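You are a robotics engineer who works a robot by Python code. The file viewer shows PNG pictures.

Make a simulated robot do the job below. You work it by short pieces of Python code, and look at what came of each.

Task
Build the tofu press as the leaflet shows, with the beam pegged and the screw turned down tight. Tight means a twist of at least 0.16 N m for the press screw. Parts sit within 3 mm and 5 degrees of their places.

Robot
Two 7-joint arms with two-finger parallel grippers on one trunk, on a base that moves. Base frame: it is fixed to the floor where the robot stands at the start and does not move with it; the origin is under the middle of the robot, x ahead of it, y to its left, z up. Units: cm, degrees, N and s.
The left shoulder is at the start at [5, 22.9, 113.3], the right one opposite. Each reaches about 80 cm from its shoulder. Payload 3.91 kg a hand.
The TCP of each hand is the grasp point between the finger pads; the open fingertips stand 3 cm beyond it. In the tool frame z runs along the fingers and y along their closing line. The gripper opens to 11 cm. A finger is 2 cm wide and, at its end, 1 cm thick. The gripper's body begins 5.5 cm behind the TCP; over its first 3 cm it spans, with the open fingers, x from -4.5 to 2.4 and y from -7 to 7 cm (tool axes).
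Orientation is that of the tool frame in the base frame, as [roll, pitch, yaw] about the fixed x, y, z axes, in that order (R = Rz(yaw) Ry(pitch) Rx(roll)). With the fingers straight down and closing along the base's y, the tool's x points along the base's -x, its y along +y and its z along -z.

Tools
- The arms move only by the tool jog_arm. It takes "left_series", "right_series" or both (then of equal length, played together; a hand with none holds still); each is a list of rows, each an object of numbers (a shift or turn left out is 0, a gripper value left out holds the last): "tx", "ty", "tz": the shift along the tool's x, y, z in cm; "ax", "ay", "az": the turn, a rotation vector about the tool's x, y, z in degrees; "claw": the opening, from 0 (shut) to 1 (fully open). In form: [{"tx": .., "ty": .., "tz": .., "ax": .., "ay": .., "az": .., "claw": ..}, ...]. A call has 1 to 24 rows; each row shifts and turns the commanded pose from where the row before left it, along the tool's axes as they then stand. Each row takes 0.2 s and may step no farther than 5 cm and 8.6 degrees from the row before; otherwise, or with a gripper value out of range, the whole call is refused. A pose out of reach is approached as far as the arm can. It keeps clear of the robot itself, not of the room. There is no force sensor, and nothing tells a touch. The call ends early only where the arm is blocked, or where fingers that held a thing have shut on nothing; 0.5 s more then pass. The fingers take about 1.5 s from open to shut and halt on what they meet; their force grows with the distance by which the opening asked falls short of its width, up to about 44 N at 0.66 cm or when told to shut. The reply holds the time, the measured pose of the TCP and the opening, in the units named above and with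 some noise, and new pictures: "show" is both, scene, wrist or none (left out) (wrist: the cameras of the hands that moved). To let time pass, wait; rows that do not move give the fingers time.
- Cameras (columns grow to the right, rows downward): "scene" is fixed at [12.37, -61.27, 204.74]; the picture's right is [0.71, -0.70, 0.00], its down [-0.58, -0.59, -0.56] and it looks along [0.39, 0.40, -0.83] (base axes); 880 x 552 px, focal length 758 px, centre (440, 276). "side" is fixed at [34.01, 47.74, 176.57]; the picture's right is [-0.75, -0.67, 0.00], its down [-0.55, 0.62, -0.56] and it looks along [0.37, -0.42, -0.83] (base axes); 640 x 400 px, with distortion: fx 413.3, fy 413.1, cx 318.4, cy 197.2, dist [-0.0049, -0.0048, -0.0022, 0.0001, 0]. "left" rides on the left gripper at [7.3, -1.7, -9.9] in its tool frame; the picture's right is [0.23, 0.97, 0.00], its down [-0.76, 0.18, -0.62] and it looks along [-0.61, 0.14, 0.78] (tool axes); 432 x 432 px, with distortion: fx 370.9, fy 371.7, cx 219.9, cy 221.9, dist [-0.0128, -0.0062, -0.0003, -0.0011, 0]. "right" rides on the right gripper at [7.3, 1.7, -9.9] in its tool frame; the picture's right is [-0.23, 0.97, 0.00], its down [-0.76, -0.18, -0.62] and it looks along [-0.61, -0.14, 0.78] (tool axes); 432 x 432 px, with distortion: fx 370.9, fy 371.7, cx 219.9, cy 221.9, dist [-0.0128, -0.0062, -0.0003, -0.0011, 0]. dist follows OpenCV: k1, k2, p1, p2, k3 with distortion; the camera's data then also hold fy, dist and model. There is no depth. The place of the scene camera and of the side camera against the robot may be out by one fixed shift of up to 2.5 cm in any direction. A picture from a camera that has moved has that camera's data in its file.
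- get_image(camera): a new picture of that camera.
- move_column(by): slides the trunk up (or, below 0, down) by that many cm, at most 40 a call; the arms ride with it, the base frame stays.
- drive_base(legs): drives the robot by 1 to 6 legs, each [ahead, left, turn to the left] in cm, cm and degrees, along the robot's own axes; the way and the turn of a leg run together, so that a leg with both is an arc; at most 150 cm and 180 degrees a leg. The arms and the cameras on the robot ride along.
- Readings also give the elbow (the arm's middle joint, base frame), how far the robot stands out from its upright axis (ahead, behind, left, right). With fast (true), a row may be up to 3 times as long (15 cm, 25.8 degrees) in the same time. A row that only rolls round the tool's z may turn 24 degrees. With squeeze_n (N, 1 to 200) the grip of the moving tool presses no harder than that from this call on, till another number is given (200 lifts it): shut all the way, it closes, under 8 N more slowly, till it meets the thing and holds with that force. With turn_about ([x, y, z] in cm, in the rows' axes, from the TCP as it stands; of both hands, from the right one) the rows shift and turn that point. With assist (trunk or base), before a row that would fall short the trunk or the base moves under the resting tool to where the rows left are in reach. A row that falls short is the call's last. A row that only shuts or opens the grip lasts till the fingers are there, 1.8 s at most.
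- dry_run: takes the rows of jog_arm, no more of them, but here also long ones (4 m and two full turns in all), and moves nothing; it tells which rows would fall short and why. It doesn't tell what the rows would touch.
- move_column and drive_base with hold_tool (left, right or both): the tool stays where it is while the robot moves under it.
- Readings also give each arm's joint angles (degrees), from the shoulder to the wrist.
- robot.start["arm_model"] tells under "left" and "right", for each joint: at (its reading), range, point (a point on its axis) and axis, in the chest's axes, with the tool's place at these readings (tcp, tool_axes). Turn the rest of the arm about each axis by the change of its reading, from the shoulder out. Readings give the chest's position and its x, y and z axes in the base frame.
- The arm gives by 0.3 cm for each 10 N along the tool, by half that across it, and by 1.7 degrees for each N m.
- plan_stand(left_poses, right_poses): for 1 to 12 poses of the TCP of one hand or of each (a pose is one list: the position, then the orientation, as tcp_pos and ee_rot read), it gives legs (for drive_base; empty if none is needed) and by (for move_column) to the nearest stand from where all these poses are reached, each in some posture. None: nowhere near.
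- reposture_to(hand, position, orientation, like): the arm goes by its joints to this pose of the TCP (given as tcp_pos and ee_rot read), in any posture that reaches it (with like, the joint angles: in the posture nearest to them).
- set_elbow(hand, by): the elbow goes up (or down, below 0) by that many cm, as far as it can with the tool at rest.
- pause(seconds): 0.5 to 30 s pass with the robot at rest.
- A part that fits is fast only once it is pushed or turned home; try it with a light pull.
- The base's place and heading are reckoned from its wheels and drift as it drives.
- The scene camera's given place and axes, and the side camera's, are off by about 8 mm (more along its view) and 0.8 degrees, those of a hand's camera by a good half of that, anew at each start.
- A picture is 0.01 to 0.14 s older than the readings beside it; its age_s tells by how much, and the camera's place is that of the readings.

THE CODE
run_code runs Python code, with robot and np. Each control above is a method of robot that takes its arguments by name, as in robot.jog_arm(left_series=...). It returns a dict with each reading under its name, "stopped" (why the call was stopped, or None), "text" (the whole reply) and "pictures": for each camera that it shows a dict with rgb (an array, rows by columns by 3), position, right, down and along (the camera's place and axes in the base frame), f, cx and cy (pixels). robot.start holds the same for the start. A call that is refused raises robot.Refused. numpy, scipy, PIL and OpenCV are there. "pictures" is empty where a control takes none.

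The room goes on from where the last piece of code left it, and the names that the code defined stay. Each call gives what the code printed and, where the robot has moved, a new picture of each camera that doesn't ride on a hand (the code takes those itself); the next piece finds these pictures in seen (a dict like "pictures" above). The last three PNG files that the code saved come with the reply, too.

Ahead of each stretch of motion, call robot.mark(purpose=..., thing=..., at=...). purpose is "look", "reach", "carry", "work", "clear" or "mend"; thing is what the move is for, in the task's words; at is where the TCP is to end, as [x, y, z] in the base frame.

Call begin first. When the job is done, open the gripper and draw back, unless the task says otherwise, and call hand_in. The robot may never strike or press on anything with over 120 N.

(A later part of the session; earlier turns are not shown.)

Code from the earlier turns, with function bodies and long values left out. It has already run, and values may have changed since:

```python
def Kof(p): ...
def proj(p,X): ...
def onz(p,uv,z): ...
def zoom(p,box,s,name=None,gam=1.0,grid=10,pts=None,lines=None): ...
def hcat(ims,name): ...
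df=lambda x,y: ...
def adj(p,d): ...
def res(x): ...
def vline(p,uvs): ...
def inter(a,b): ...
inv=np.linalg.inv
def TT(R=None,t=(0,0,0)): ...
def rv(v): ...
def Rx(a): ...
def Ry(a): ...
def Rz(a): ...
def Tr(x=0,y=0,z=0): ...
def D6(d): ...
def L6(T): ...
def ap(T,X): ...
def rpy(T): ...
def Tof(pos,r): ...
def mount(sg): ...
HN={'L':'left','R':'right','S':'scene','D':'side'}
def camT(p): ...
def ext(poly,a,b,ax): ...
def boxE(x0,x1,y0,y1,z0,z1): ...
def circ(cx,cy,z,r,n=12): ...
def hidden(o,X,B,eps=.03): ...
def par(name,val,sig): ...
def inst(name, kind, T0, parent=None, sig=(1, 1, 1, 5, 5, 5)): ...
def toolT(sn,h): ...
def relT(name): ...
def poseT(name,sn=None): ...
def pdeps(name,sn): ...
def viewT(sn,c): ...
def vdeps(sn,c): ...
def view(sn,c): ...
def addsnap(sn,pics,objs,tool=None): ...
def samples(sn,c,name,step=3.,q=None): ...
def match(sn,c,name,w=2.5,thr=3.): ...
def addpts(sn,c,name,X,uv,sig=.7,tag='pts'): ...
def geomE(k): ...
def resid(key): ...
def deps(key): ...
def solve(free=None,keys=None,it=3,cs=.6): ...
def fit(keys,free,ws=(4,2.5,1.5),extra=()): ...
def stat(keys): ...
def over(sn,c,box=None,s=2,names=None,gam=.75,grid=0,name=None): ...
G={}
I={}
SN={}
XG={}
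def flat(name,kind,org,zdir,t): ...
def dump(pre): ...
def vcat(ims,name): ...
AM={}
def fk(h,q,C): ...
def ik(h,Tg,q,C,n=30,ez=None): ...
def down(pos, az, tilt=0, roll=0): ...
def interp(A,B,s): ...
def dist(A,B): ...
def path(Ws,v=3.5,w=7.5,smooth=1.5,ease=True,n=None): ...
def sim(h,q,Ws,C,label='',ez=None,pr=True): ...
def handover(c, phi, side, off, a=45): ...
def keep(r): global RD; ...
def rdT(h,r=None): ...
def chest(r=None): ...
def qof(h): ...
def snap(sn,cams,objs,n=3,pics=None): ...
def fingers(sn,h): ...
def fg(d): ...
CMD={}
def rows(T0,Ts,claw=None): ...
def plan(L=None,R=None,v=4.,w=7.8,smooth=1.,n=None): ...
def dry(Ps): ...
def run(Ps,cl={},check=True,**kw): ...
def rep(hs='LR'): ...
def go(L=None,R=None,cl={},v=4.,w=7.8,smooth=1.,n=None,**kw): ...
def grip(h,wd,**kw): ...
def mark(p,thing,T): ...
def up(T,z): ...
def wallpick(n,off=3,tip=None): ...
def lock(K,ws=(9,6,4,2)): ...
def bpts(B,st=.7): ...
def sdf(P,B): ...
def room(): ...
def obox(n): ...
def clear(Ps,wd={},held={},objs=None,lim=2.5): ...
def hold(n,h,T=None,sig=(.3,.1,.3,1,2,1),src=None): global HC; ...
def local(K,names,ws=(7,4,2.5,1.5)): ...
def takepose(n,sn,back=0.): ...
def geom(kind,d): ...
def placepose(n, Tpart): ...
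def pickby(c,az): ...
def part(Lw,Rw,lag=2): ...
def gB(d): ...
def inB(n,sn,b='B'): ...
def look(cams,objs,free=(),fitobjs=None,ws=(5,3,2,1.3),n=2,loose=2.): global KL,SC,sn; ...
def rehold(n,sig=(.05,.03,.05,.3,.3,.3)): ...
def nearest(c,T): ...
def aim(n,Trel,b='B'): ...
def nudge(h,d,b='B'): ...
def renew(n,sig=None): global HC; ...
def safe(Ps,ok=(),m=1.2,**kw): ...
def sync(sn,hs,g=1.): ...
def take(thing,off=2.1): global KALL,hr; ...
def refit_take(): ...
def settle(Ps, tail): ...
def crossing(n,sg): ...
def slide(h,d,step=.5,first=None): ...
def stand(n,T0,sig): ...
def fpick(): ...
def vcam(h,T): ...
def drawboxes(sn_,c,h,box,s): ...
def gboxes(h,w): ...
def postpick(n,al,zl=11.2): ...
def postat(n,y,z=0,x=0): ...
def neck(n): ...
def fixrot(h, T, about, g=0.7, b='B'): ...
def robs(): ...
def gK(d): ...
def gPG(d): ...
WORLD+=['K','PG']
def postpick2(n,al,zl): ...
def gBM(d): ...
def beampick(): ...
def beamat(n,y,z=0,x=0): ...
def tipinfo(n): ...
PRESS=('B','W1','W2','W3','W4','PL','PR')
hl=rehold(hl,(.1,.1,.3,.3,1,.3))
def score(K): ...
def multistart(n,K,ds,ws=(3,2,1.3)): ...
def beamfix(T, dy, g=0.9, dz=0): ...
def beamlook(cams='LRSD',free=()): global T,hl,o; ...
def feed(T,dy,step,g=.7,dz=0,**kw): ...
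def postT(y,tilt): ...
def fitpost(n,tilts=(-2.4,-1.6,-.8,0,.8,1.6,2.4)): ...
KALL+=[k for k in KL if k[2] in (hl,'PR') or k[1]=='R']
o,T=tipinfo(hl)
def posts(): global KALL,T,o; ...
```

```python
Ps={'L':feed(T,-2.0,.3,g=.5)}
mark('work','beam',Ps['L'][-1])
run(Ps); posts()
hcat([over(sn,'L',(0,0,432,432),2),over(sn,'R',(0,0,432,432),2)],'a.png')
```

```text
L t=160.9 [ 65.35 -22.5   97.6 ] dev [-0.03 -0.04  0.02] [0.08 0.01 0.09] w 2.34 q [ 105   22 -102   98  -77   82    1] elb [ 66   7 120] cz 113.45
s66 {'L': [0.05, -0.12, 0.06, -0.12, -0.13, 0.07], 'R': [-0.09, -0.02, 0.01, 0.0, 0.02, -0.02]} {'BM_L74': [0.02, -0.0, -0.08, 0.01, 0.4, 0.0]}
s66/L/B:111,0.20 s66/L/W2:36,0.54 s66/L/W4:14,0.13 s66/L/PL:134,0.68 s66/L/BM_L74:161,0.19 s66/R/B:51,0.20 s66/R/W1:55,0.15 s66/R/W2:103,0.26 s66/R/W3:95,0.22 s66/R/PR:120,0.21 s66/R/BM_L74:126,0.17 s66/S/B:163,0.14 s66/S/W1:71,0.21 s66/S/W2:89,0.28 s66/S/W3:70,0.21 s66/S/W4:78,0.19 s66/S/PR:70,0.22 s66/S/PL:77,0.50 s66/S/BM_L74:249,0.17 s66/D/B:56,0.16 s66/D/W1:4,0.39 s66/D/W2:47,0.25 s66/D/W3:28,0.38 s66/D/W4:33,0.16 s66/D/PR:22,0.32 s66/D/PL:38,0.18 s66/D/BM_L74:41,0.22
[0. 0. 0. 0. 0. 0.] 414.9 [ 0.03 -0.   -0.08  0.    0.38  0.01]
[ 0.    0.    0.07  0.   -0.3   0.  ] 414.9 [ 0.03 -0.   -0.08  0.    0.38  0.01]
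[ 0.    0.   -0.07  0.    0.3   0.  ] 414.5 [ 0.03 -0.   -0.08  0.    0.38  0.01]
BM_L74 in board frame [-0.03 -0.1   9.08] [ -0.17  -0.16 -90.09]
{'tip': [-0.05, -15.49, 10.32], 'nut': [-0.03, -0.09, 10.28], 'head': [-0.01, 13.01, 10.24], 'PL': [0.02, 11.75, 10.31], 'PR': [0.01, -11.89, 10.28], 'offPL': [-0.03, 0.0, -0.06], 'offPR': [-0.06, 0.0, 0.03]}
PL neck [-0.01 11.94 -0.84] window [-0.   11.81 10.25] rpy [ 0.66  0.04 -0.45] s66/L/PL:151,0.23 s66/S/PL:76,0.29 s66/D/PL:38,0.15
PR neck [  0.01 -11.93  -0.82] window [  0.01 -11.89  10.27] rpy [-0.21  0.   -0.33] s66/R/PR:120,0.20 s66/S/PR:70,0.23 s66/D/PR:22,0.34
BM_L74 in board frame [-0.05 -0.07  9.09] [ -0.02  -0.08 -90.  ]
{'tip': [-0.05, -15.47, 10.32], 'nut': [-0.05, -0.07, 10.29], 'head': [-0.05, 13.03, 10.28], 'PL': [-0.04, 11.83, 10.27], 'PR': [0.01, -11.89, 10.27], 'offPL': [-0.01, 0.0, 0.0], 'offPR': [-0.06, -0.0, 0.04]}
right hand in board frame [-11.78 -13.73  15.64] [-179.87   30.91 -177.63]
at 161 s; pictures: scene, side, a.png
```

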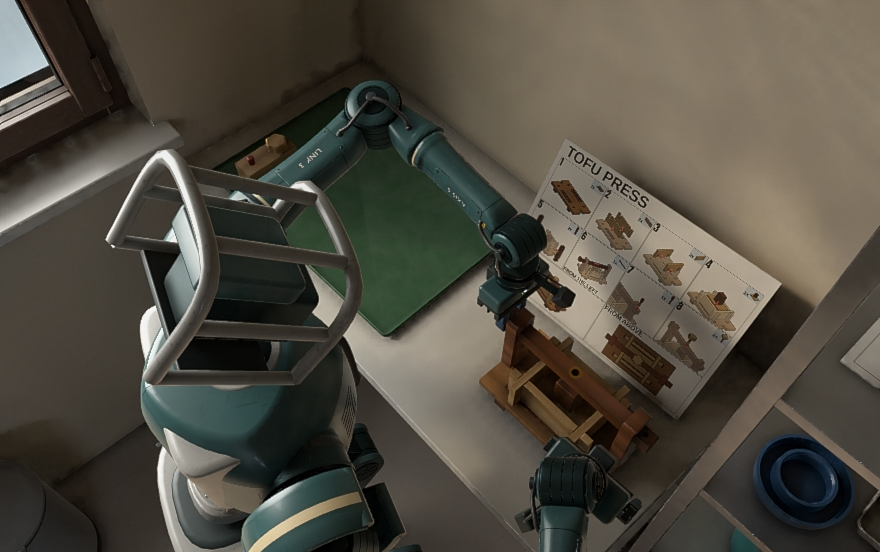

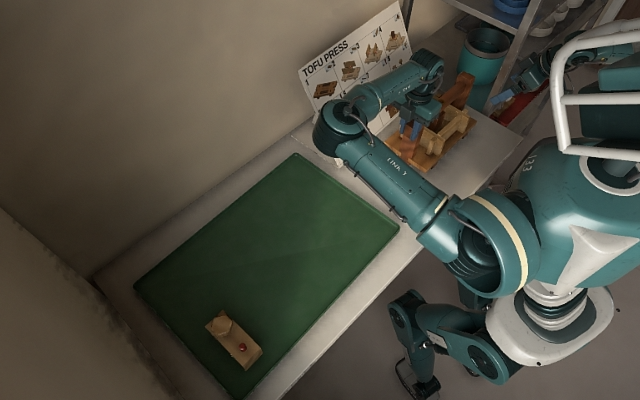

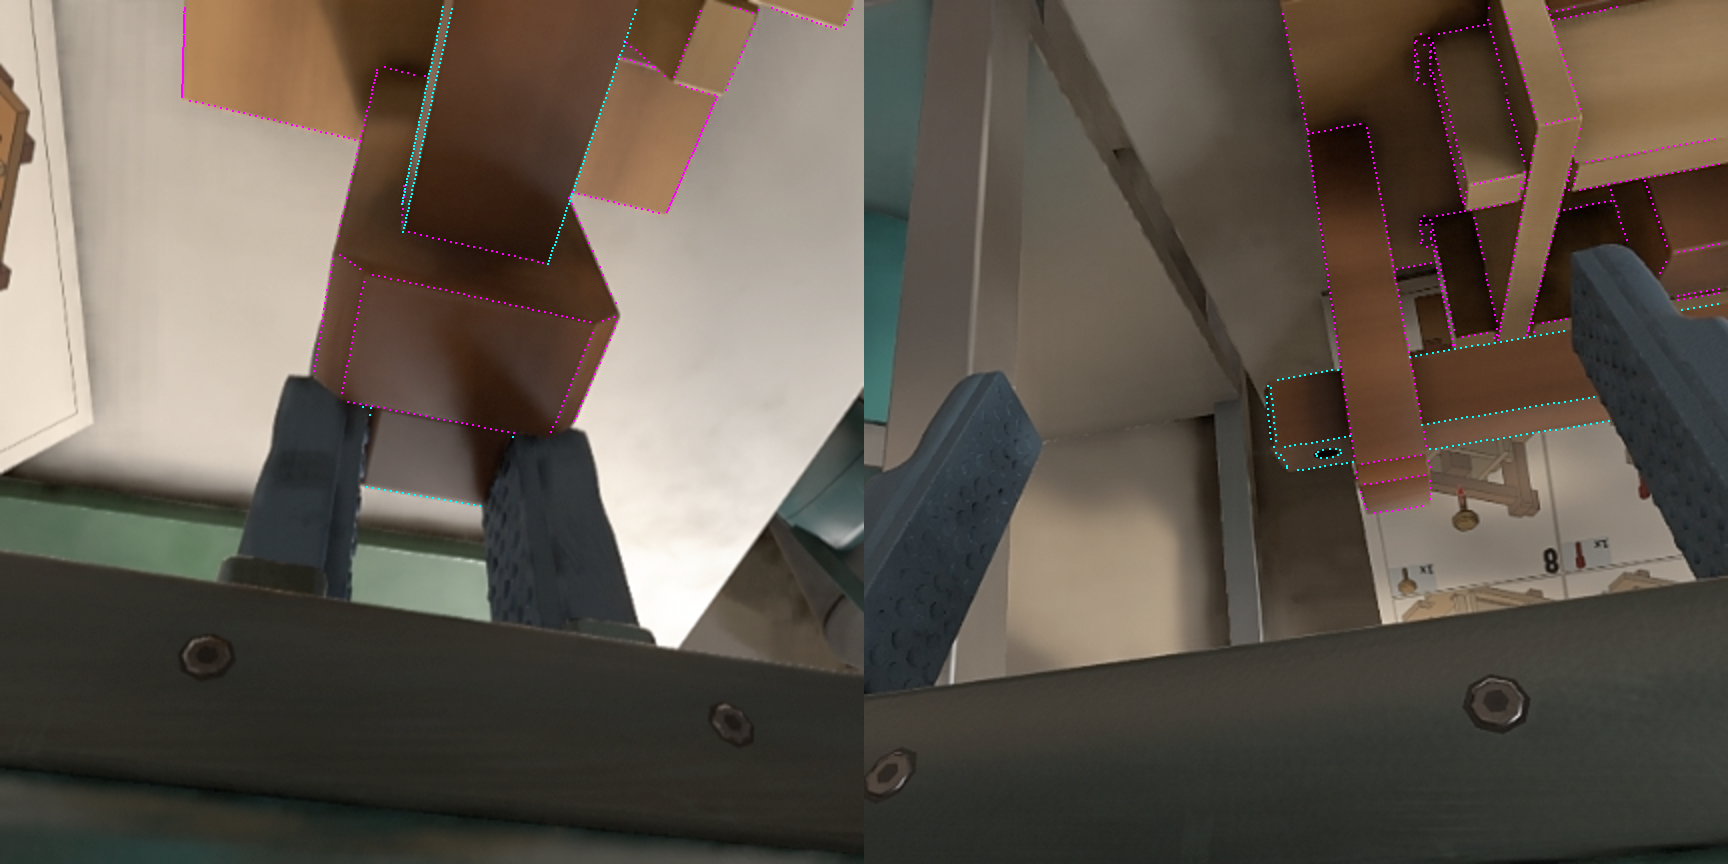

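```python
print(RD['text'])
C=chest(); print(C, AM['L']['rng'])
Bw=poseT('B'); hole=ap(Bw,[-.05,-13.9,11.49]); nut=ap(Bw,[-.05,-.07,11.49]); print(hole,nut,poseT('PG')[:3,3],poseT('K')[:3,3])
Tpg=down((59.46,42.28,90.3),88); Tho=down(hole+[0,-.4,3.2],88); Tk=down((65.9,42.6,90.3),0); Tn=down(nut+[0,0,3.2],-92)
q=qof('L'); q=sim('L',q,[up(CMD['L'],8),down((62,10,106),-2),up(Tpg,8),Tpg],C,'peg'); qpg=q.copy()
_,P,_=fk('L',q,C); print(P, np.linalg.norm(P[3]-P[1]),np.linalg.norm(P[5]-P[3]))
def Cnew(dx,dy,da,dz=0):
    b=np.array([22.3,-12.1,0]); return Tr(dx,dy,dz)@Tr(*b)@Rz(da)@Tr(*-b)@C
for st in ((0,-10,0),(0,-12,0),(2,-10,0),(0,-4,-15),(0,-6,-15),(0,0,-28),(0,-8,-10)):
    C2=Cnew(*st); print(st,'shoulder',fk('L',q,C2)[1][1])
    q=sim('L',qpg,[down((60,0,106),88),up(Tho,6),Tho],C2,'hole')
    q=sim('L',q,[up(Tho,6),down((60,0,106),40),up(Tk,8),Tk],C2,'screw')
    q=sim('L',q,[up(Tk,8),down((60,0,106),0),up(Tn,6),Tn],C2,'nut')
```

```text
t: 160.9
left_tcp_pos: [65.35, -22.5, 97.6]
left_ee_rot: [-180.0, -0.1, -92.4]
left_width: 2.34
left_joint angles: [104.6, 22.3, -102.2, 98.0, -77.4, 81.6, 1.1]
left_elbow: [65.58, 7.35, 120.35]
right_tcp_pos: [52.41, -50.09, 100.97]
right_ee_rot: [-179.9, 30.9, -179.8]
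right_width: 10.97
right_joint angles: [110.7, 76.4, -103.7, 132.9, -101.4, 66.7, -140.3]
right_elbow: [17.11, -66.27, 116.22]
left joints allow a turn about the tool's z of: [170.0, -190.0]
trunk travel left (down, up): [-35.4, 14.9]
robot x, y, heading: [22.24, -12.28, -20.2]
stands out: [50.2, 29.5, 39.0, 58.9]
chest position: [22.37, -11.99, 113.45]
chest axes: [[0.9392, -0.3433, -0.0001], [0.3433, 0.9392, 0.0], [0.0001, 0.0, 1.0]]
[[  0.94   0.34   0.    22.37]
 [ -0.34   0.94  -0.   -11.99]
 [ -0.    -0.     1.   113.45]
 [  0.     0.     0.     1.  ]] [[ -66.  170.]
 [ -23.  147.]
 [-147.  147.]
 [   2.  144.]
 [-164.  164.]
 [-115.  115.]
 [-172.  172.]]
[ 64.35 -50.68  96.78] [ 64.87 -36.86  96.78] [59.51 42.7  88.71] [65.91 42.53 89.29]
L peg       err 0.0 marg   0 minj6  82 [ 117  126 -106   99 -105   99   82] elb [ 30  37 105] wr [ 59  42 109]
[[ 32.72   1.75 113.45]
 [ 34.93   7.8  113.45]
 [ 32.89  16.53 110.94]
 [ 30.05  37.38 105.31]
 [ 39.38  40.27 106.25]
 [ 59.44  42.28 109.3 ]
 [ 59.45  42.28 103.8 ]] 31.06402737098205 30.061813315469323
(0, -10, 0) shoulder [ 34.93  -2.2  113.45]
L hole      err 0.0 marg   0 minj6  70 [ 113  -19 -122   48  -46   78  164] elb [ 56 -23 124] wr [ 64 -51 119]
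L screw     err 0.0 marg   0 minj6  72 [ 112  107 -109   61  -96   89  -25] elb [ 39  28 110] wr [ 66  43 109]
L nut       err 0.0 marg   0 minj6  89 [101  15 -93  90 -80  89   2] elb [ 65  -7 119] wr [ 65 -37 119]
(0, -12, 0) shoulder [ 34.93  -4.2  113.45]
L hole      err 0.0 marg   0 minj6  70 [ 115  -15 -122   57  -47   75  167] elb [ 57 -23 125] wr [ 64 -51 119]
L screw     err 0.0 marg   0 minj6  72 [ 110  104 -109   53  -93   87  -29] elb [ 41  26 111] wr [ 66  43 109]
L nut       err 0.0 marg   0 minj6  88 [100  19 -92  94 -81  90   3] elb [ 65  -7 118] wr [ 65 -37 119]
(2, -10, 0) shoulder [ 36.93  -2.2  113.45]
L hole      err 0.0 marg   0 minj6  65 [ 117  -20 -125   53  -41   75  166] elb [ 57 -23 125] wr [ 64 -51 119]
L screw     err 0.0 marg   0 minj6  68 [ 110  111 -106   65  -97   90  -24] elb [ 39  29 110] wr [ 66  43 109]
L nut       err 0.0 marg   0 minj6  91 [ 99  15 -91  93 -81  91   6] elb [ 67  -7 118] wr [ 65 -37 119]
(0, -4, -15) shoulder [ 39.65  -0.14 113.45]
L hole      err 15.1 marg   0 minj6  53 [-66 147  67  98 -64  53 172] elb [ 69  -2 124] wr [ 69 -32 119]
L screw     err 12.1 marg   0 minj6  54 [ -62   47   86   77 -113  102  -23] elb [ 39  29 104] wr [ 66  43 109]
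L nut       err 3.9 marg   0 minj6  72 [-66 147  70 103 -72  72   8] elb [ 69  -2 124] wr [ 65 -31 119]
(0, -6, -15) shoulder [ 39.65  -2.14 113.45]
L hole      err 13.6 marg   0 minj6  55 [-66 147  68  98 -64  55 172] elb [ 69  -4 124] wr [ 69 -34 119]
L screw     err 10.7 marg   0 minj6  56 [ -61   49   87   71 -114  101  -27] elb [ 40  28 104] wr [ 66  43 109]
L nut       err 2.5 marg   0 minj6  75 [-66 147  70 104 -72  75   9] elb [ 69  -4 124] wr [ 65 -33 119]
(0, 0, -28) shoulder [ 42.79  -0.46 113.45]
L hole      err 10.6 marg   0 minj6  58 [-66 147  64  87 -61  61 172] elb [ 71  -9 124] wr [ 70 -38 119]
L screw     err 8.1 marg   0 minj6  62 [ -62   31   98   81 -119  107  -26] elb [ 41  28 102] wr [ 66  43 109]
L nut       err 3.7 marg   0 minj6  80 [-66 145  68  98 -72  80  14] elb [ 71  -8 124] wr [ 65 -37 119]
(0, -8, -10) shoulder [ 38.19  -2.69 113.45]
L hole      err 0.1 marg   0 minj6  63 [ 119  -11 -132   58  -38   72  167] elb [ 58 -23 127] wr [ 64 -51 119]
L screw     err 13.6 marg   0 minj6  66 [ 106  122  -99   66 -100   91  -25] elb [ 40  28 109] wr [ 66  43 109]
L nut       err 0.0 marg   0 minj6  92 [ 93  25 -83  96 -87  97  10] elb [ 69  -7 115] wr [ 65 -37 119]
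at 161 s; pictures: none, as the robot has not moved
```

```python
q=view(sn,'D'); a=zoom(q,(420,0,640,200),4,None,.55,0)
q2=view(sn,'S'); b=zoom(q2,(300,330,700,552),3,None,.5,0)
hcat([a,b],'a.png')
for uv in ((515,110),(530,103),(495,120),(485,45),(410,310),(425,385)): print(uv,onz(q,uv,3))
print(robot.plan_stand(left_poses=[list(np.r_[T_[:3,3],rpy(T_)]) for T_ in (Tho,Tk,Tn)])['text'])
```

```text
(515, 110) [[  65.93 -161.42    3.  ]]
(530, 103) [[  61.99 -172.82    3.  ]]
(495, 120) [[  70.75 -146.21    3.  ]]
(485, 45) [[ 109.67 -204.47    3.  ]]
(410, 310) [[ 43.07 -21.06   3.  ]]
(425, 385) [[21.67 -0.41  3.  ]]
legs: [[0.0, 0.0, -30.0]]
by: 0.0
at 161 s; pictures: scene, side
```

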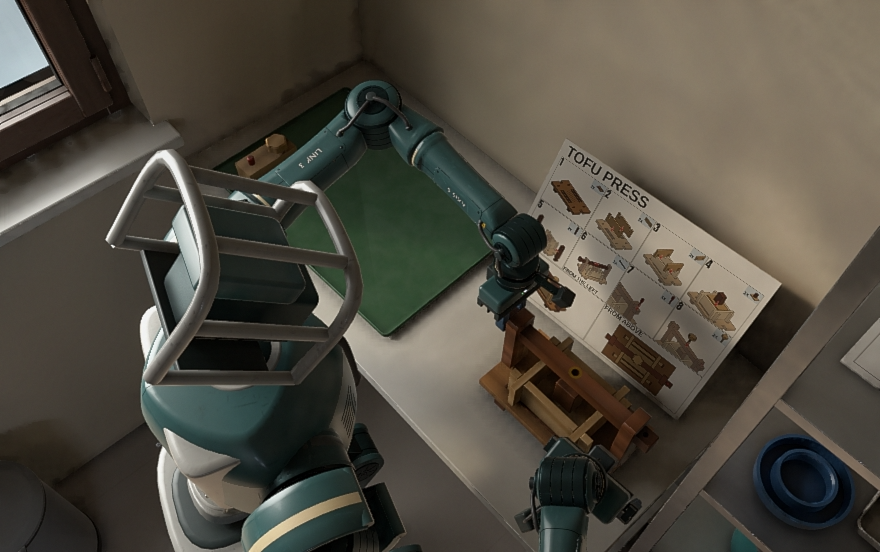

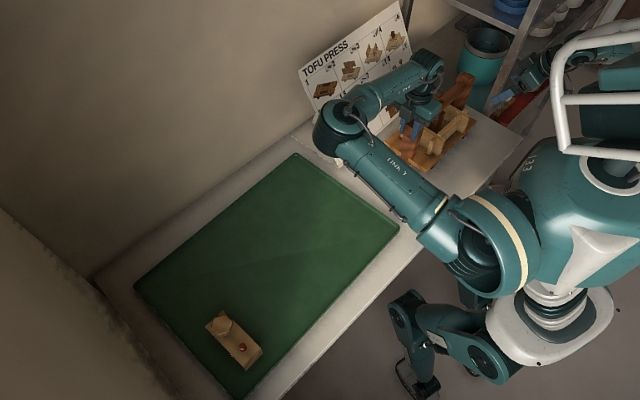

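```python
KALL+=[k for k in KL]
inst('BB','BM',inv(poseT('B',sn))@poseT(hl,sn),'B',(.1,.15,.1,.5,.5,.5)); WORLD.append('BB'); PRESS=PRESS+('BB',)
Tpg=down((59.5,42.3,90.3),88); pre=up(Tpg,6.5)
T1=Tr(0,.25,1.5)@CMD['L']; T2=Tr(0.3,2.0,8)@CMD['L']
Ps=plan(L=[T1,T2,down((71,0,107),-32),down((71,22,106),28),up(pre,3),pre],smooth=1.)
N=len(Ps['L']); clear(Ps,wd={'L':4.0}); print(dry(Ps))
q=qof('L')
for T_ in Ps['L'][::4]: q=sim('L',q,[T_],chest(),'')
```

```text
rows 29 close: {'Lfing-PL': (0.61, 0), 'Lfing-BB': (0.75, 0)}
every row is in reach
L           err 0.0 marg  33 minj6  82 [ 105   23 -102   98  -77   82    1] elb [ 65   8 121] wr [ 65 -22 118]
L           err 0.0 marg  25 minj6  83 [114  34 -99 102 -70  90   8] elb [ 63  14 124] wr [ 67 -16 125]
L           err 0.0 marg  22 minj6  90 [ 119   51 -103  108  -70   93   27] elb [ 60  23 123] wr [ 70  -6 126]
L           err 0.0 marg  16 minj6  93 [ 124   68 -107  110  -73   99   43] elb [ 55  30 120] wr [ 71   5 126]
L           err 0.0 marg   8 minj6  99 [ 128   84 -108  109  -80  107   57] elb [ 50  35 116] wr [ 71  16 125]
L           err 0.0 marg   0 minj6 107 [ 130  100 -105  107  -89  115   70] elb [ 43  38 111] wr [ 68  27 124]
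L           err 0.0 marg   0 minj6 115 [118 116 -92 104 -96 115  79] elb [ 35  38 108] wr [ 63  37 120]
L           err 0.0 marg   0 minj6 109 [ 117  124  -95  100 -102  109   83] elb [ 31  38 106] wr [ 59  42 116]
at 161 s; pictures: scene, side
```

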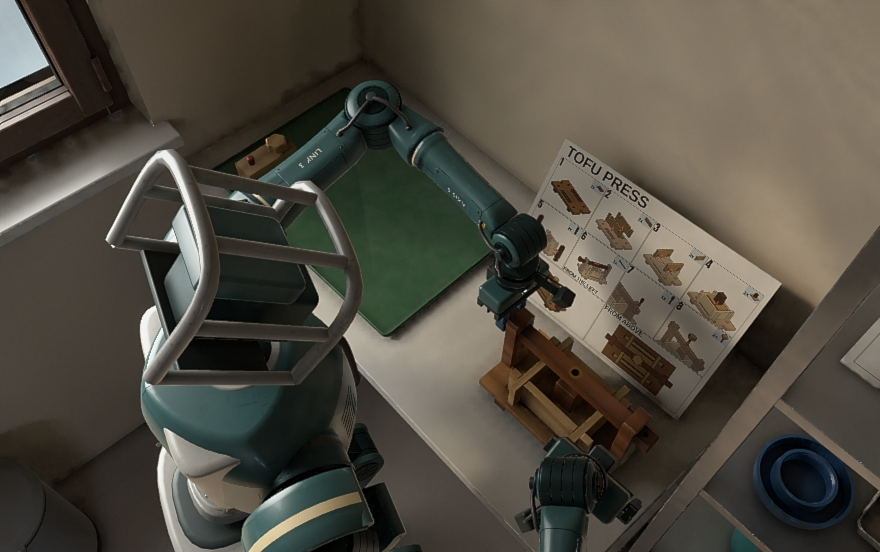

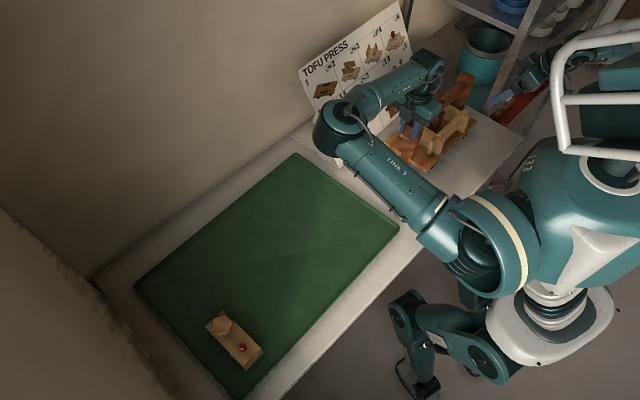

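```python
T2=Tr(0.4,3.0,6)@CMD['L']
Ps=plan(L=[T1,T2,down((70,0,102.5),-35),down((68,22,100),28),up(pre,1),pre],smooth=1.)
safe(Ps,('fing-PL','fing-BB'),wd={'L':4.0})
mark('clear','beam',T2); grip('L',4.0)
mark('reach','peg',Tpg); run(Ps)
stand('K',Tr(65.9,42.6,89.25)@Rz(-2.5),(.5,.5,.5,.5,.5,10))
renew('PL'); renew('PR')
look('LRSD',WORLD,['PG','K','H','BB','PL','PR'],None,ws=(5,3,2,1.3),n=4)
for n in ('BB','PL','PR'): inB(n,sn)
for n in ('PG','K','H'): print(n,poseT(n)[:3,3],rpy(poseT(n)))
hcat([over(sn,'L',(0,0,432,432),2),zoom(view(sn,'L'),(0,0,432,432),2,None,.7,0)],'a.png')
```

```text
rows 28 close: {'Lfing-PL': (0.69, 0), 'Lfing-BB': (0.72, 1)}
L t=161.4 [ 65.36 -22.52  97.62] dev [-0.02 -0.06  0.04] [0.08 0.01 0.09] w 4.03 q [ 105   22 -102   98  -77   82    1] elb [ 65   7 120] cz 113.45
L t=167.9 [59.26 42.03 96.79] dev [-0.24 -0.27 -0.01] [-0.3   0.01  0.3 ] w 4.03 q [ 96 124 -88 100 -92  98  85] elb [ 29  39 112] cz 113.25
s67 {'L': [0.12, 0.12, -0.07, 0.01, 0.02, -0.0], 'R': [-0.08, -0.04, -0.03, -0.01, 0.01, 0.01]} {'PG': [0.03, 0.07, 0.05, 0.0, 0.0, 0.0], 'K': [0.08, 0.13, -0.1, -0.04, 0.1, 0.08], 'H': [-0.49, 0.61, 0.0, 0.0, 0.0, 0.08], 'BB': [-0.01, -0.03, -0.07, 0.03, 0.09, -0.04], 'PL': [-0.0, -0.03, -0.0, -0.46, 0.12, 0.38], 'PR': [-0.01, -0.01, 0.02, -0.08, 0.03, 0.1]}
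s67/L/H:181,0.18 s67/L/K:32,0.45 s67/L/PG:19,0.60 s67/R/B:50,0.20 s67/R/W1:50,0.13 s67/R/W2:105,0.21 s67/R/W3:96,0.18 s67/R/FB:36,0.78 s67/R/PR:118,0.16 s67/R/BB:129,0.11 s67/S/H:91,0.10 s67/S/B:160,0.12 s67/S/W1:74,0.20 s67/S/W2:92,0.30 s67/S/W3:72,0.19 s67/S/W4:77,0.19 s67/S/FB:48,0.50 s67/S/K:17,0.50 s67/S/PG:6,0.22 s67/S/PR:75,0.26 s67/S/PL:83,0.19 s67/S/BB:245,0.15 s67/D/H:17,0.10 s67/D/B:65,0.16 s67/D/W1:34,0.26 s67/D/W2:46,0.21 s67/D/W3:37,0.15 s67/D/W4:44,0.19 s67/D/FB:24,0.17 s67/D/K:3,0.16 s67/D/PR:21,0.29 s67/D/PL:69,0.15 s67/D/BB:87,0.24
BB in board frame [-0.05 -0.11  9.03] [ -0.11  -0.05 -90.04]
PL in board frame [-0.01 11.93 -2.77] [0.06 0.   0.03]
PR in board frame [  0.   -11.94  -2.75] [-0.29  0.03 -0.25]
PG [59.49 42.74 88.74] [0. 0. 0.]
K [65.98 42.73 89.15] [-0.04  0.1  -2.42]
H [63.01 42.66 82.52] [ 0.    0.   -0.42]
at 168 s; pictures: scene, side, a.png
```

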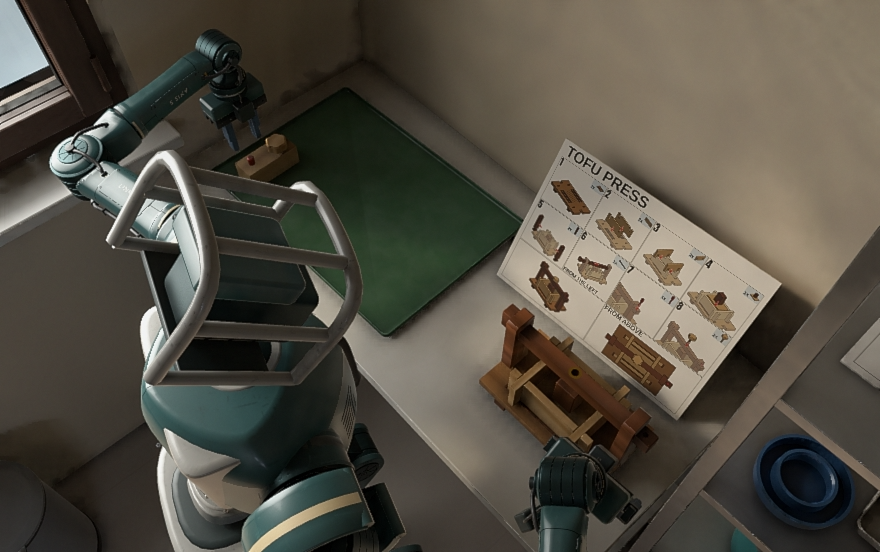

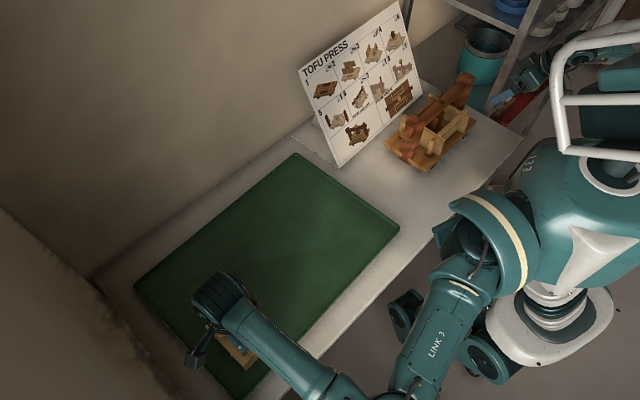

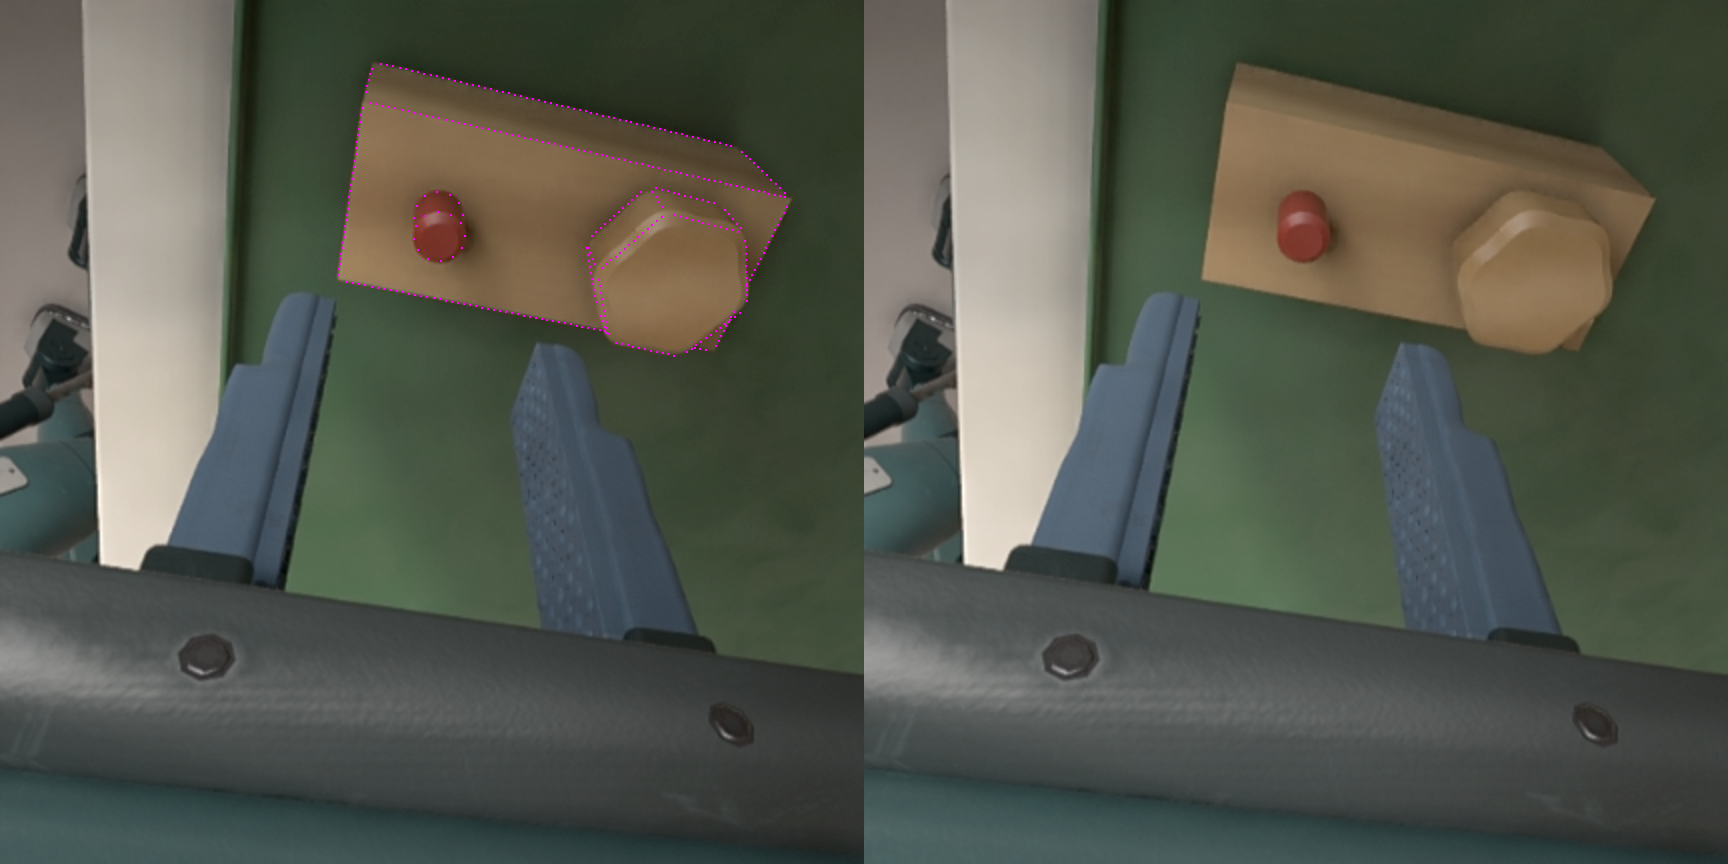

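```python
KALL+=[k for k in KL if k[2] not in ('K','PG')]
snP=sn
hcat([over(sn,'L',(190,80,250,145),12,gam=.8),zoom(view(sn,'L'),(280,80,390,190),7,None,.8,0)],'a.png')
hcat([over(sn,'S',(232,125,304,185),12,gam=.7),zoom(view(sn,'S'),(232,125,304,185),12,None,.7,0)],'b.png')
```

```text
at 168 s; pictures: a.png, b.png
```

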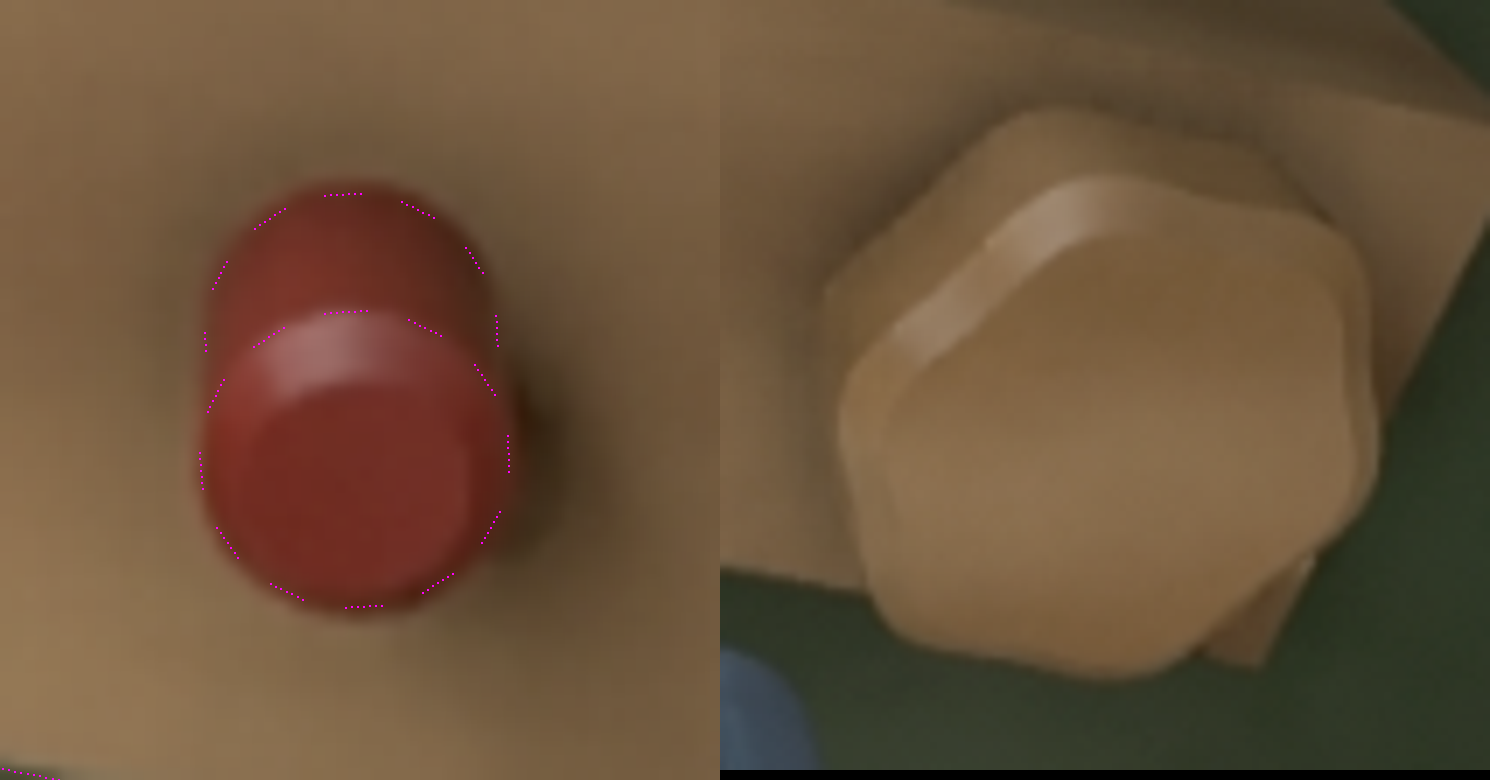

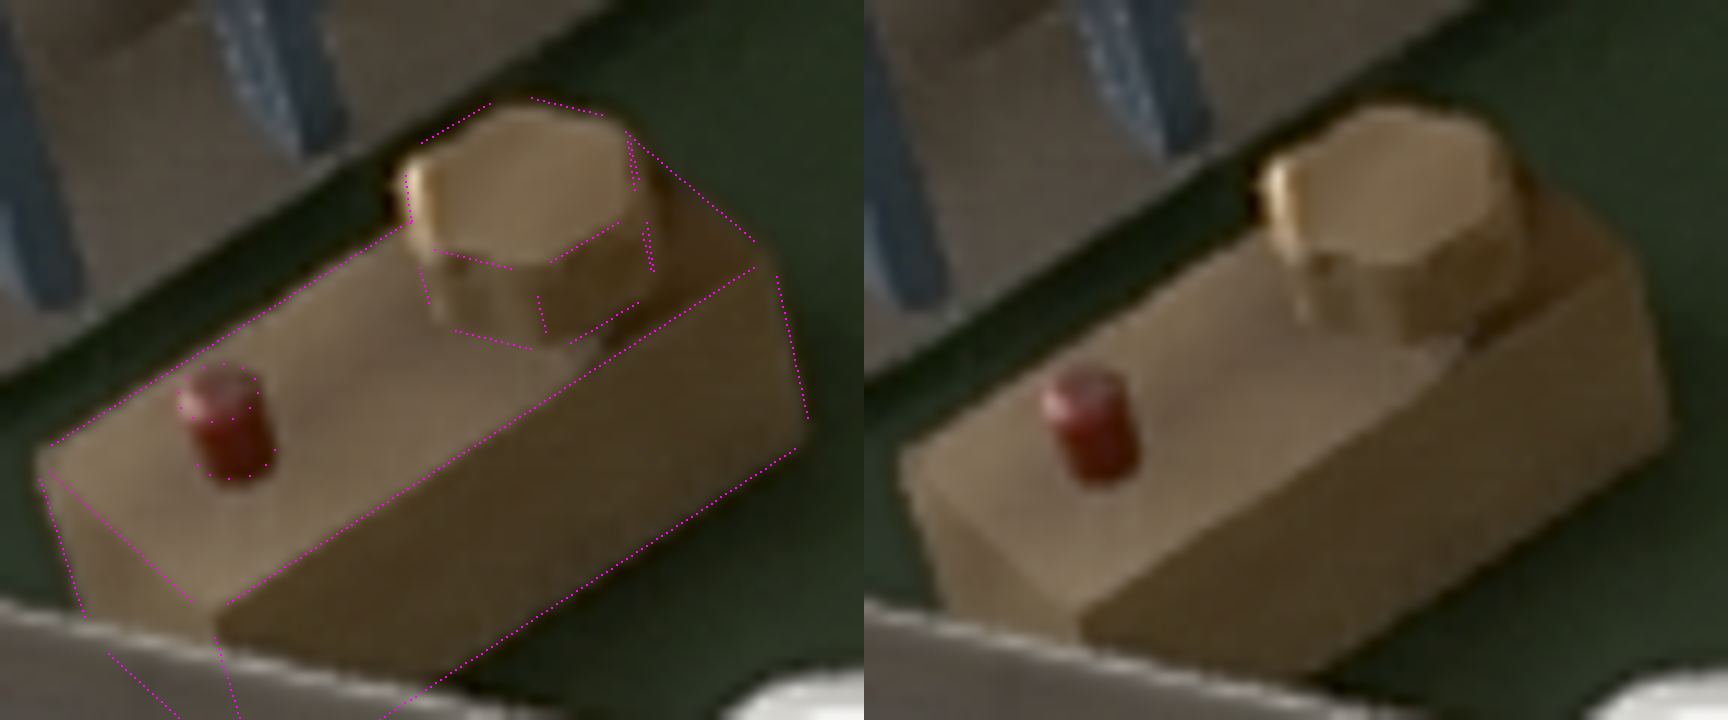

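```python
NA=120; AA=np.arange(NA+1)*2*np.pi/NA
PROF={}
# profile: (r, z, lobe amplitude) from the top down; origin at the underside of the head
PROF['PEG']=lambda d:[(d[0]-d[2],d[1],0),(d[0],d[1]-d[2],0),(d[0],0,0),(d[3],-1e-3,0),(d[3],-d[4]+d[5],0),(d[6],-d[4],0)]
PROF['SCR']=lambda d:[(d[0]-d[2],d[1],d[7]),(d[0],d[1]-d[2],d[7]),(d[0],0,d[7]),(d[3],-1e-3,0),(d[3],-d[4]+d[5],0),(d[6],-d[4],0)]
def rings(k,d):
    p=np.array(PROF[k](d),float); r=p[:,0,None]+p[:,2,None]*np.cos(6*AA)
    return p,np.stack([r*np.cos(AA),r*np.sin(AA),p[:,1,None]+0*AA],-1)
def grev(k):
    def g(d):
        p,R=rings(k,d); E=np.r_[np.stack([R[:,:-1],R[:,1:]],2).reshape(-1,2,3),np.stack([R[:-1,:-1],R[1:,:-1]],2).reshape(-1,2,3)]
        B=[]
        for r,z0,z1 in ((d[0],0,d[1]-d[2]),(d[0]-d[2],0,d[1]),(d[3],-d[4],0)):
            B+=[(-r*np.cos(a),r*np.cos(a),-r*np.sin(a),r*np.sin(a),z0,z1) for a in np.radians([10,27,45,63,80])]
        return E,B
    return g
for k in PROF: XG[k]=grev(k)
if 'samples0' not in globals(): samples0=samples
def samples(sn,c,name,step=3.,q=None):
    k=I[name]['kind']
    if k not in PROF: return samples0(sn,c,name,step,q)
    q=q or view(sn,c); d=G['d:'+k]; E=geom(k,d)[0]; p,R=rings(k,d); T=poseT(name,sn); o=ap(inv(T),q['position']); ei=[];tt=[]; n=len(p)
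    sp=max(step,2.8) if step>=2 else step
    for i in range(n):
        uv=proj(q,ap(T,R[i])); s_=np.cumsum(np.linalg.norm(np.diff(uv,axis=0),axis=1)); last=-sp/2
        for j in range(NA):
            if s_[j]-last>=sp and s_[-1]-s_[j]>=sp/2: ei.append(i*NA+j); tt.append(.5); last=s_[j]
    for i in range(n-1):
        if abs(p[i,1]-p[i+1,1])<.01: continue
        M=(R[i,:-1]+R[i+1,:-1])/2; N=np.cross(np.roll(M,-1,0)-np.roll(M,1,0),R[i,:-1]-R[i+1,:-1]); f=(N*(o-M)).sum(1)
        for j in np.where(f*np.roll(f,-1)<0)[0]:
            j=j if abs(f[j])<abs(f[(j+1)%NA]) else (j+1)%NA; e=n*NA+i*NA+j; l=np.linalg.norm(np.diff(proj(q,ap(T,E[e])),axis=0))
            if l<1.2: continue
            m=max(1,int((l-2)/step)); ei+=[e]*m; tt+=list(.5+(np.arange(m)-(m-1)/2)*step/l)
    ei=np.array(ei,int);tt=np.array(tt); Xl=E[ei,0]+(E[ei,1]-E[ei,0])*tt[:,None]; X=ap(T,Xl); uv=proj(q,X); tg=proj(q,ap(T,Xl+1e-2*(E[ei,1]-E[ei,0])))-uv; tg/=np.linalg.norm(tg,axis=1)[:,None]+1e-12
    u=o-Xl; u/=np.linalg.norm(u,axis=1)[:,None]; Q=Xl[:,None]+u[:,None]*np.arange(.04,7,.04)[None,:,None]
    rr=np.interp(Q[...,2],p[::-1,1],p[::-1,0],-1,-1)+np.interp(Q[...,2],p[::-1,1],p[::-1,2])*np.cos(6*np.arctan2(Q[...,1],Q[...,0]))
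    Hh,W=q['rgb'].shape[:2]; ok=~(np.hypot(Q[...,0],Q[...,1])<rr-.006).any(1)&((X-q['position'])@q['along']>2)&(uv[:,0]>3)&(uv[:,0]<W-4)&(uv[:,1]>3)&(uv[:,1]<Hh-4)
    for o_ in set(SN[sn]['objs'])-{name}:
        ko=I[o_]['kind']
        if ko in ('K','PG'): continue
        Ti=inv(poseT(o_,sn)); ok&=~hidden(ap(Ti,q['position']),ap(Ti,X),geom(ko,G['d:'+ko])[1],.05)
    for h in 'LR':
        if 'rd' in SN[sn]:
            Ti=inv(toolT(sn,h)); gb=gboxes(h,SN[sn]['rd'][HN[h]+'_width']); ok&=~hidden(ap(Ti,q['position']),ap(Ti,X),np.array(gb['fing']+([] if h==c else gb['body']+gb['cam'])),-.03)
    ij=np.clip(np.round(uv).astype(int),0,[W-1,Hh-1]); ok&=~SN[sn]['mask'][c][ij[:,1],ij[:,0]]
    return ei[ok],tt[ok],uv[ok],tg[ok]
par('d:PEG',[.7,1.8,.2,.39,3.,.3,.2],[.1,.3,.1,0,0,0,0])
par('d:SCR',[2.07,2.1,.25,.6,4.2,.3,.4,.13],[.2,.3,.1,0,0,0,0,.1])
Hw=poseT('H')
inst('PEG0','PEG',Tr(-3.5,0,4.6),'H',(.3,.3,.03,.3,.3,0)); inst('SCR0','SCR',Tr(3,0,4.6)@Rz(-2),'H',(.3,.3,.2,.3,.3,10))
WORLD[WORLD.index('K')]='SCR0'; WORLD[WORLD.index('PG')]='PEG0'
SN[sn]['objs']=list(WORLD)
K=[(sn,c,n) for c in 'LS' for n in ('PEG0','SCR0')]
fit(K,['p:PEG0','p:SCR0','d:PEG','d:SCR'],(4,3,2,1.5,1.2))
print(stat(K)); 
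for n in ('PEG0','SCR0'): print(n,relT(n)[:3,3],poseT(n)[:3,3],rpy(poseT(n)),G['d:'+I[n]['kind']])
hcat([over(sn,'L',(190,80,250,145),12,gam=.8),over(sn,'L',(280,80,390,190),7,gam=.8)],'a.png')
```

```text
s67/L/PEG0:34,0.08 s67/L/SCR0:78,0.12 s67/S/PEG0:7,0.30 s67/S/SCR0:21,0.13
PEG0 [-3.5   0.02  4.6 ] [59.51 42.71 87.12] [-0.    0.01 -0.42] [0.7  1.8  0.21 0.39 3.   0.3  0.2 ]
SCR0 [ 3.04 -0.    4.83] [66.05 42.64 87.35] [-0.03 -0.02 -0.27] [2.11 1.72 0.31 0.6  4.2  0.3  0.4  0.1 ]
at 168 s; pictures: a.png
```

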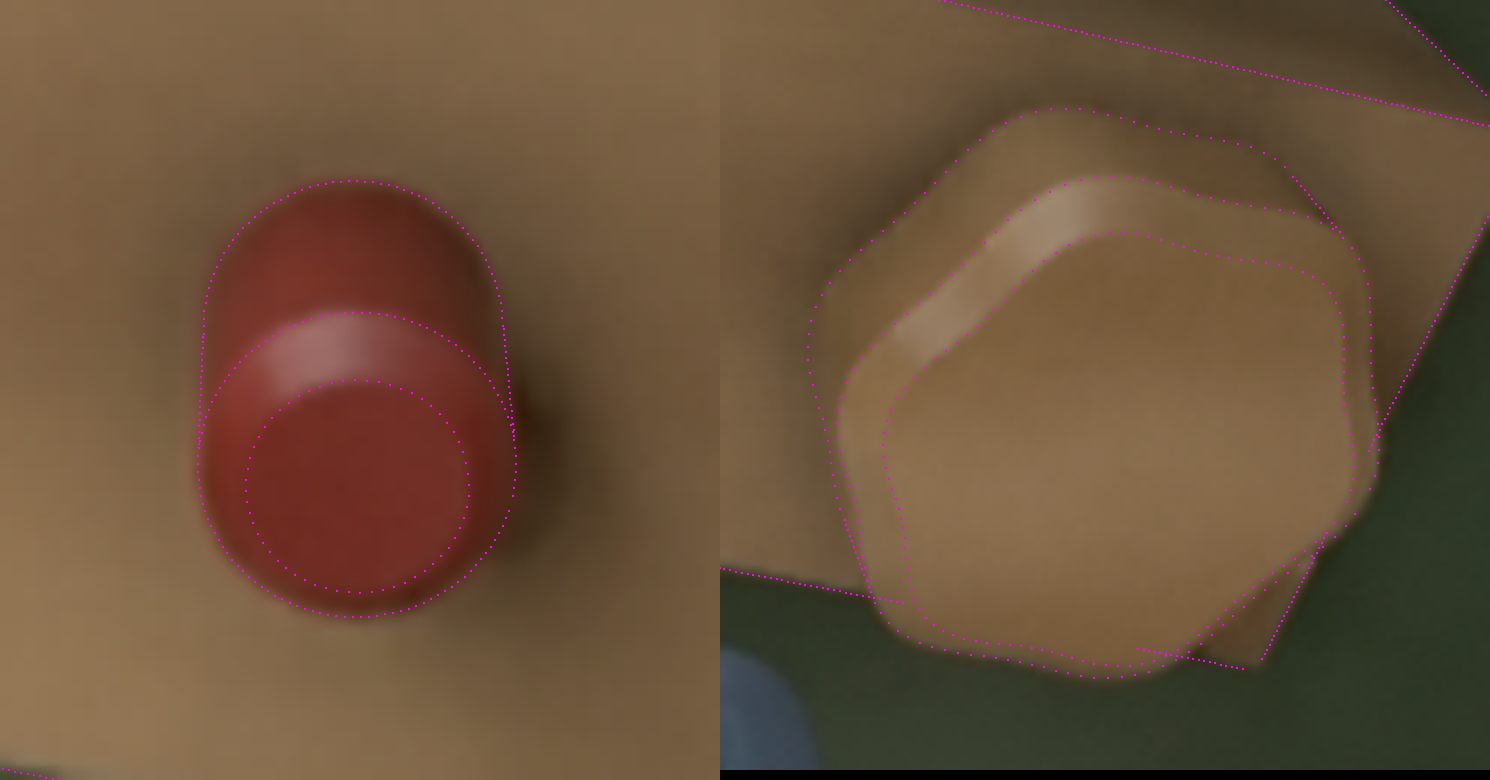

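```python
KALL+=K
pg=poseT('PEG0')[:3,3]; Tpg=down(pg+[0,0,3.22],88)@Tr(-.35,0,0)
sync(sn,'L',1.)
Ps=settle(plan(L=[up(Tpg,2.2),up(Tpg,.6)],v=2.,smooth=.5),{'L':[up(Tpg,.3),up(Tpg,.1),Tpg]})
safe(Ps,('fing-H','fing-PEG0'),wd={'L':3.2})
run(Ps,cl={'L':3.2})
look('LSD',WORLD,[],('H','PEG0','SCR0'),ws=(5,3,2,1.3),n=3)
print(inv(toolT(sn,'L'))@poseT('PEG0'), rpy(toolT(sn,'L')))
hcat([over(sn,'L',(0,0,432,432),2)],'a.png')
```

```text
rows 8 close: {'Lfing-SCR0': (1.8, 7), 'Lfing-PEG0': (0.91, 3), 'Lfing-H': (0.32, 7)}
L t=169.8 [59.31 42.38 90.37] dev [-0.19  0.02  0.03] [-0.2   0.01  0.2 ] w 3.23 q [  98  124 -100   99  -95   87   84] elb [ 30  38 111] cz 113.53
s68 {'L': [0.02, 0.08, -0.01, 0.01, 0.0, 0.01]} {}
s68/L/H:169,0.13 s68/L/SCR0:104,0.15 s68/L/PEG0:48,0.23 s68/S/H:72,0.17 s68/S/SCR0:21,0.18 s68/S/PEG0:7,0.24 s68/D/H:11,0.21
[[ 0.02  1.   -0.    0.3 ]
 [ 1.   -0.02  0.    0.05]
 [ 0.   -0.   -1.    3.21]
 [ 0.    0.    0.    1.  ]] [179.96   0.12  88.22]
at 170 s; pictures: scene, side, a.png
```

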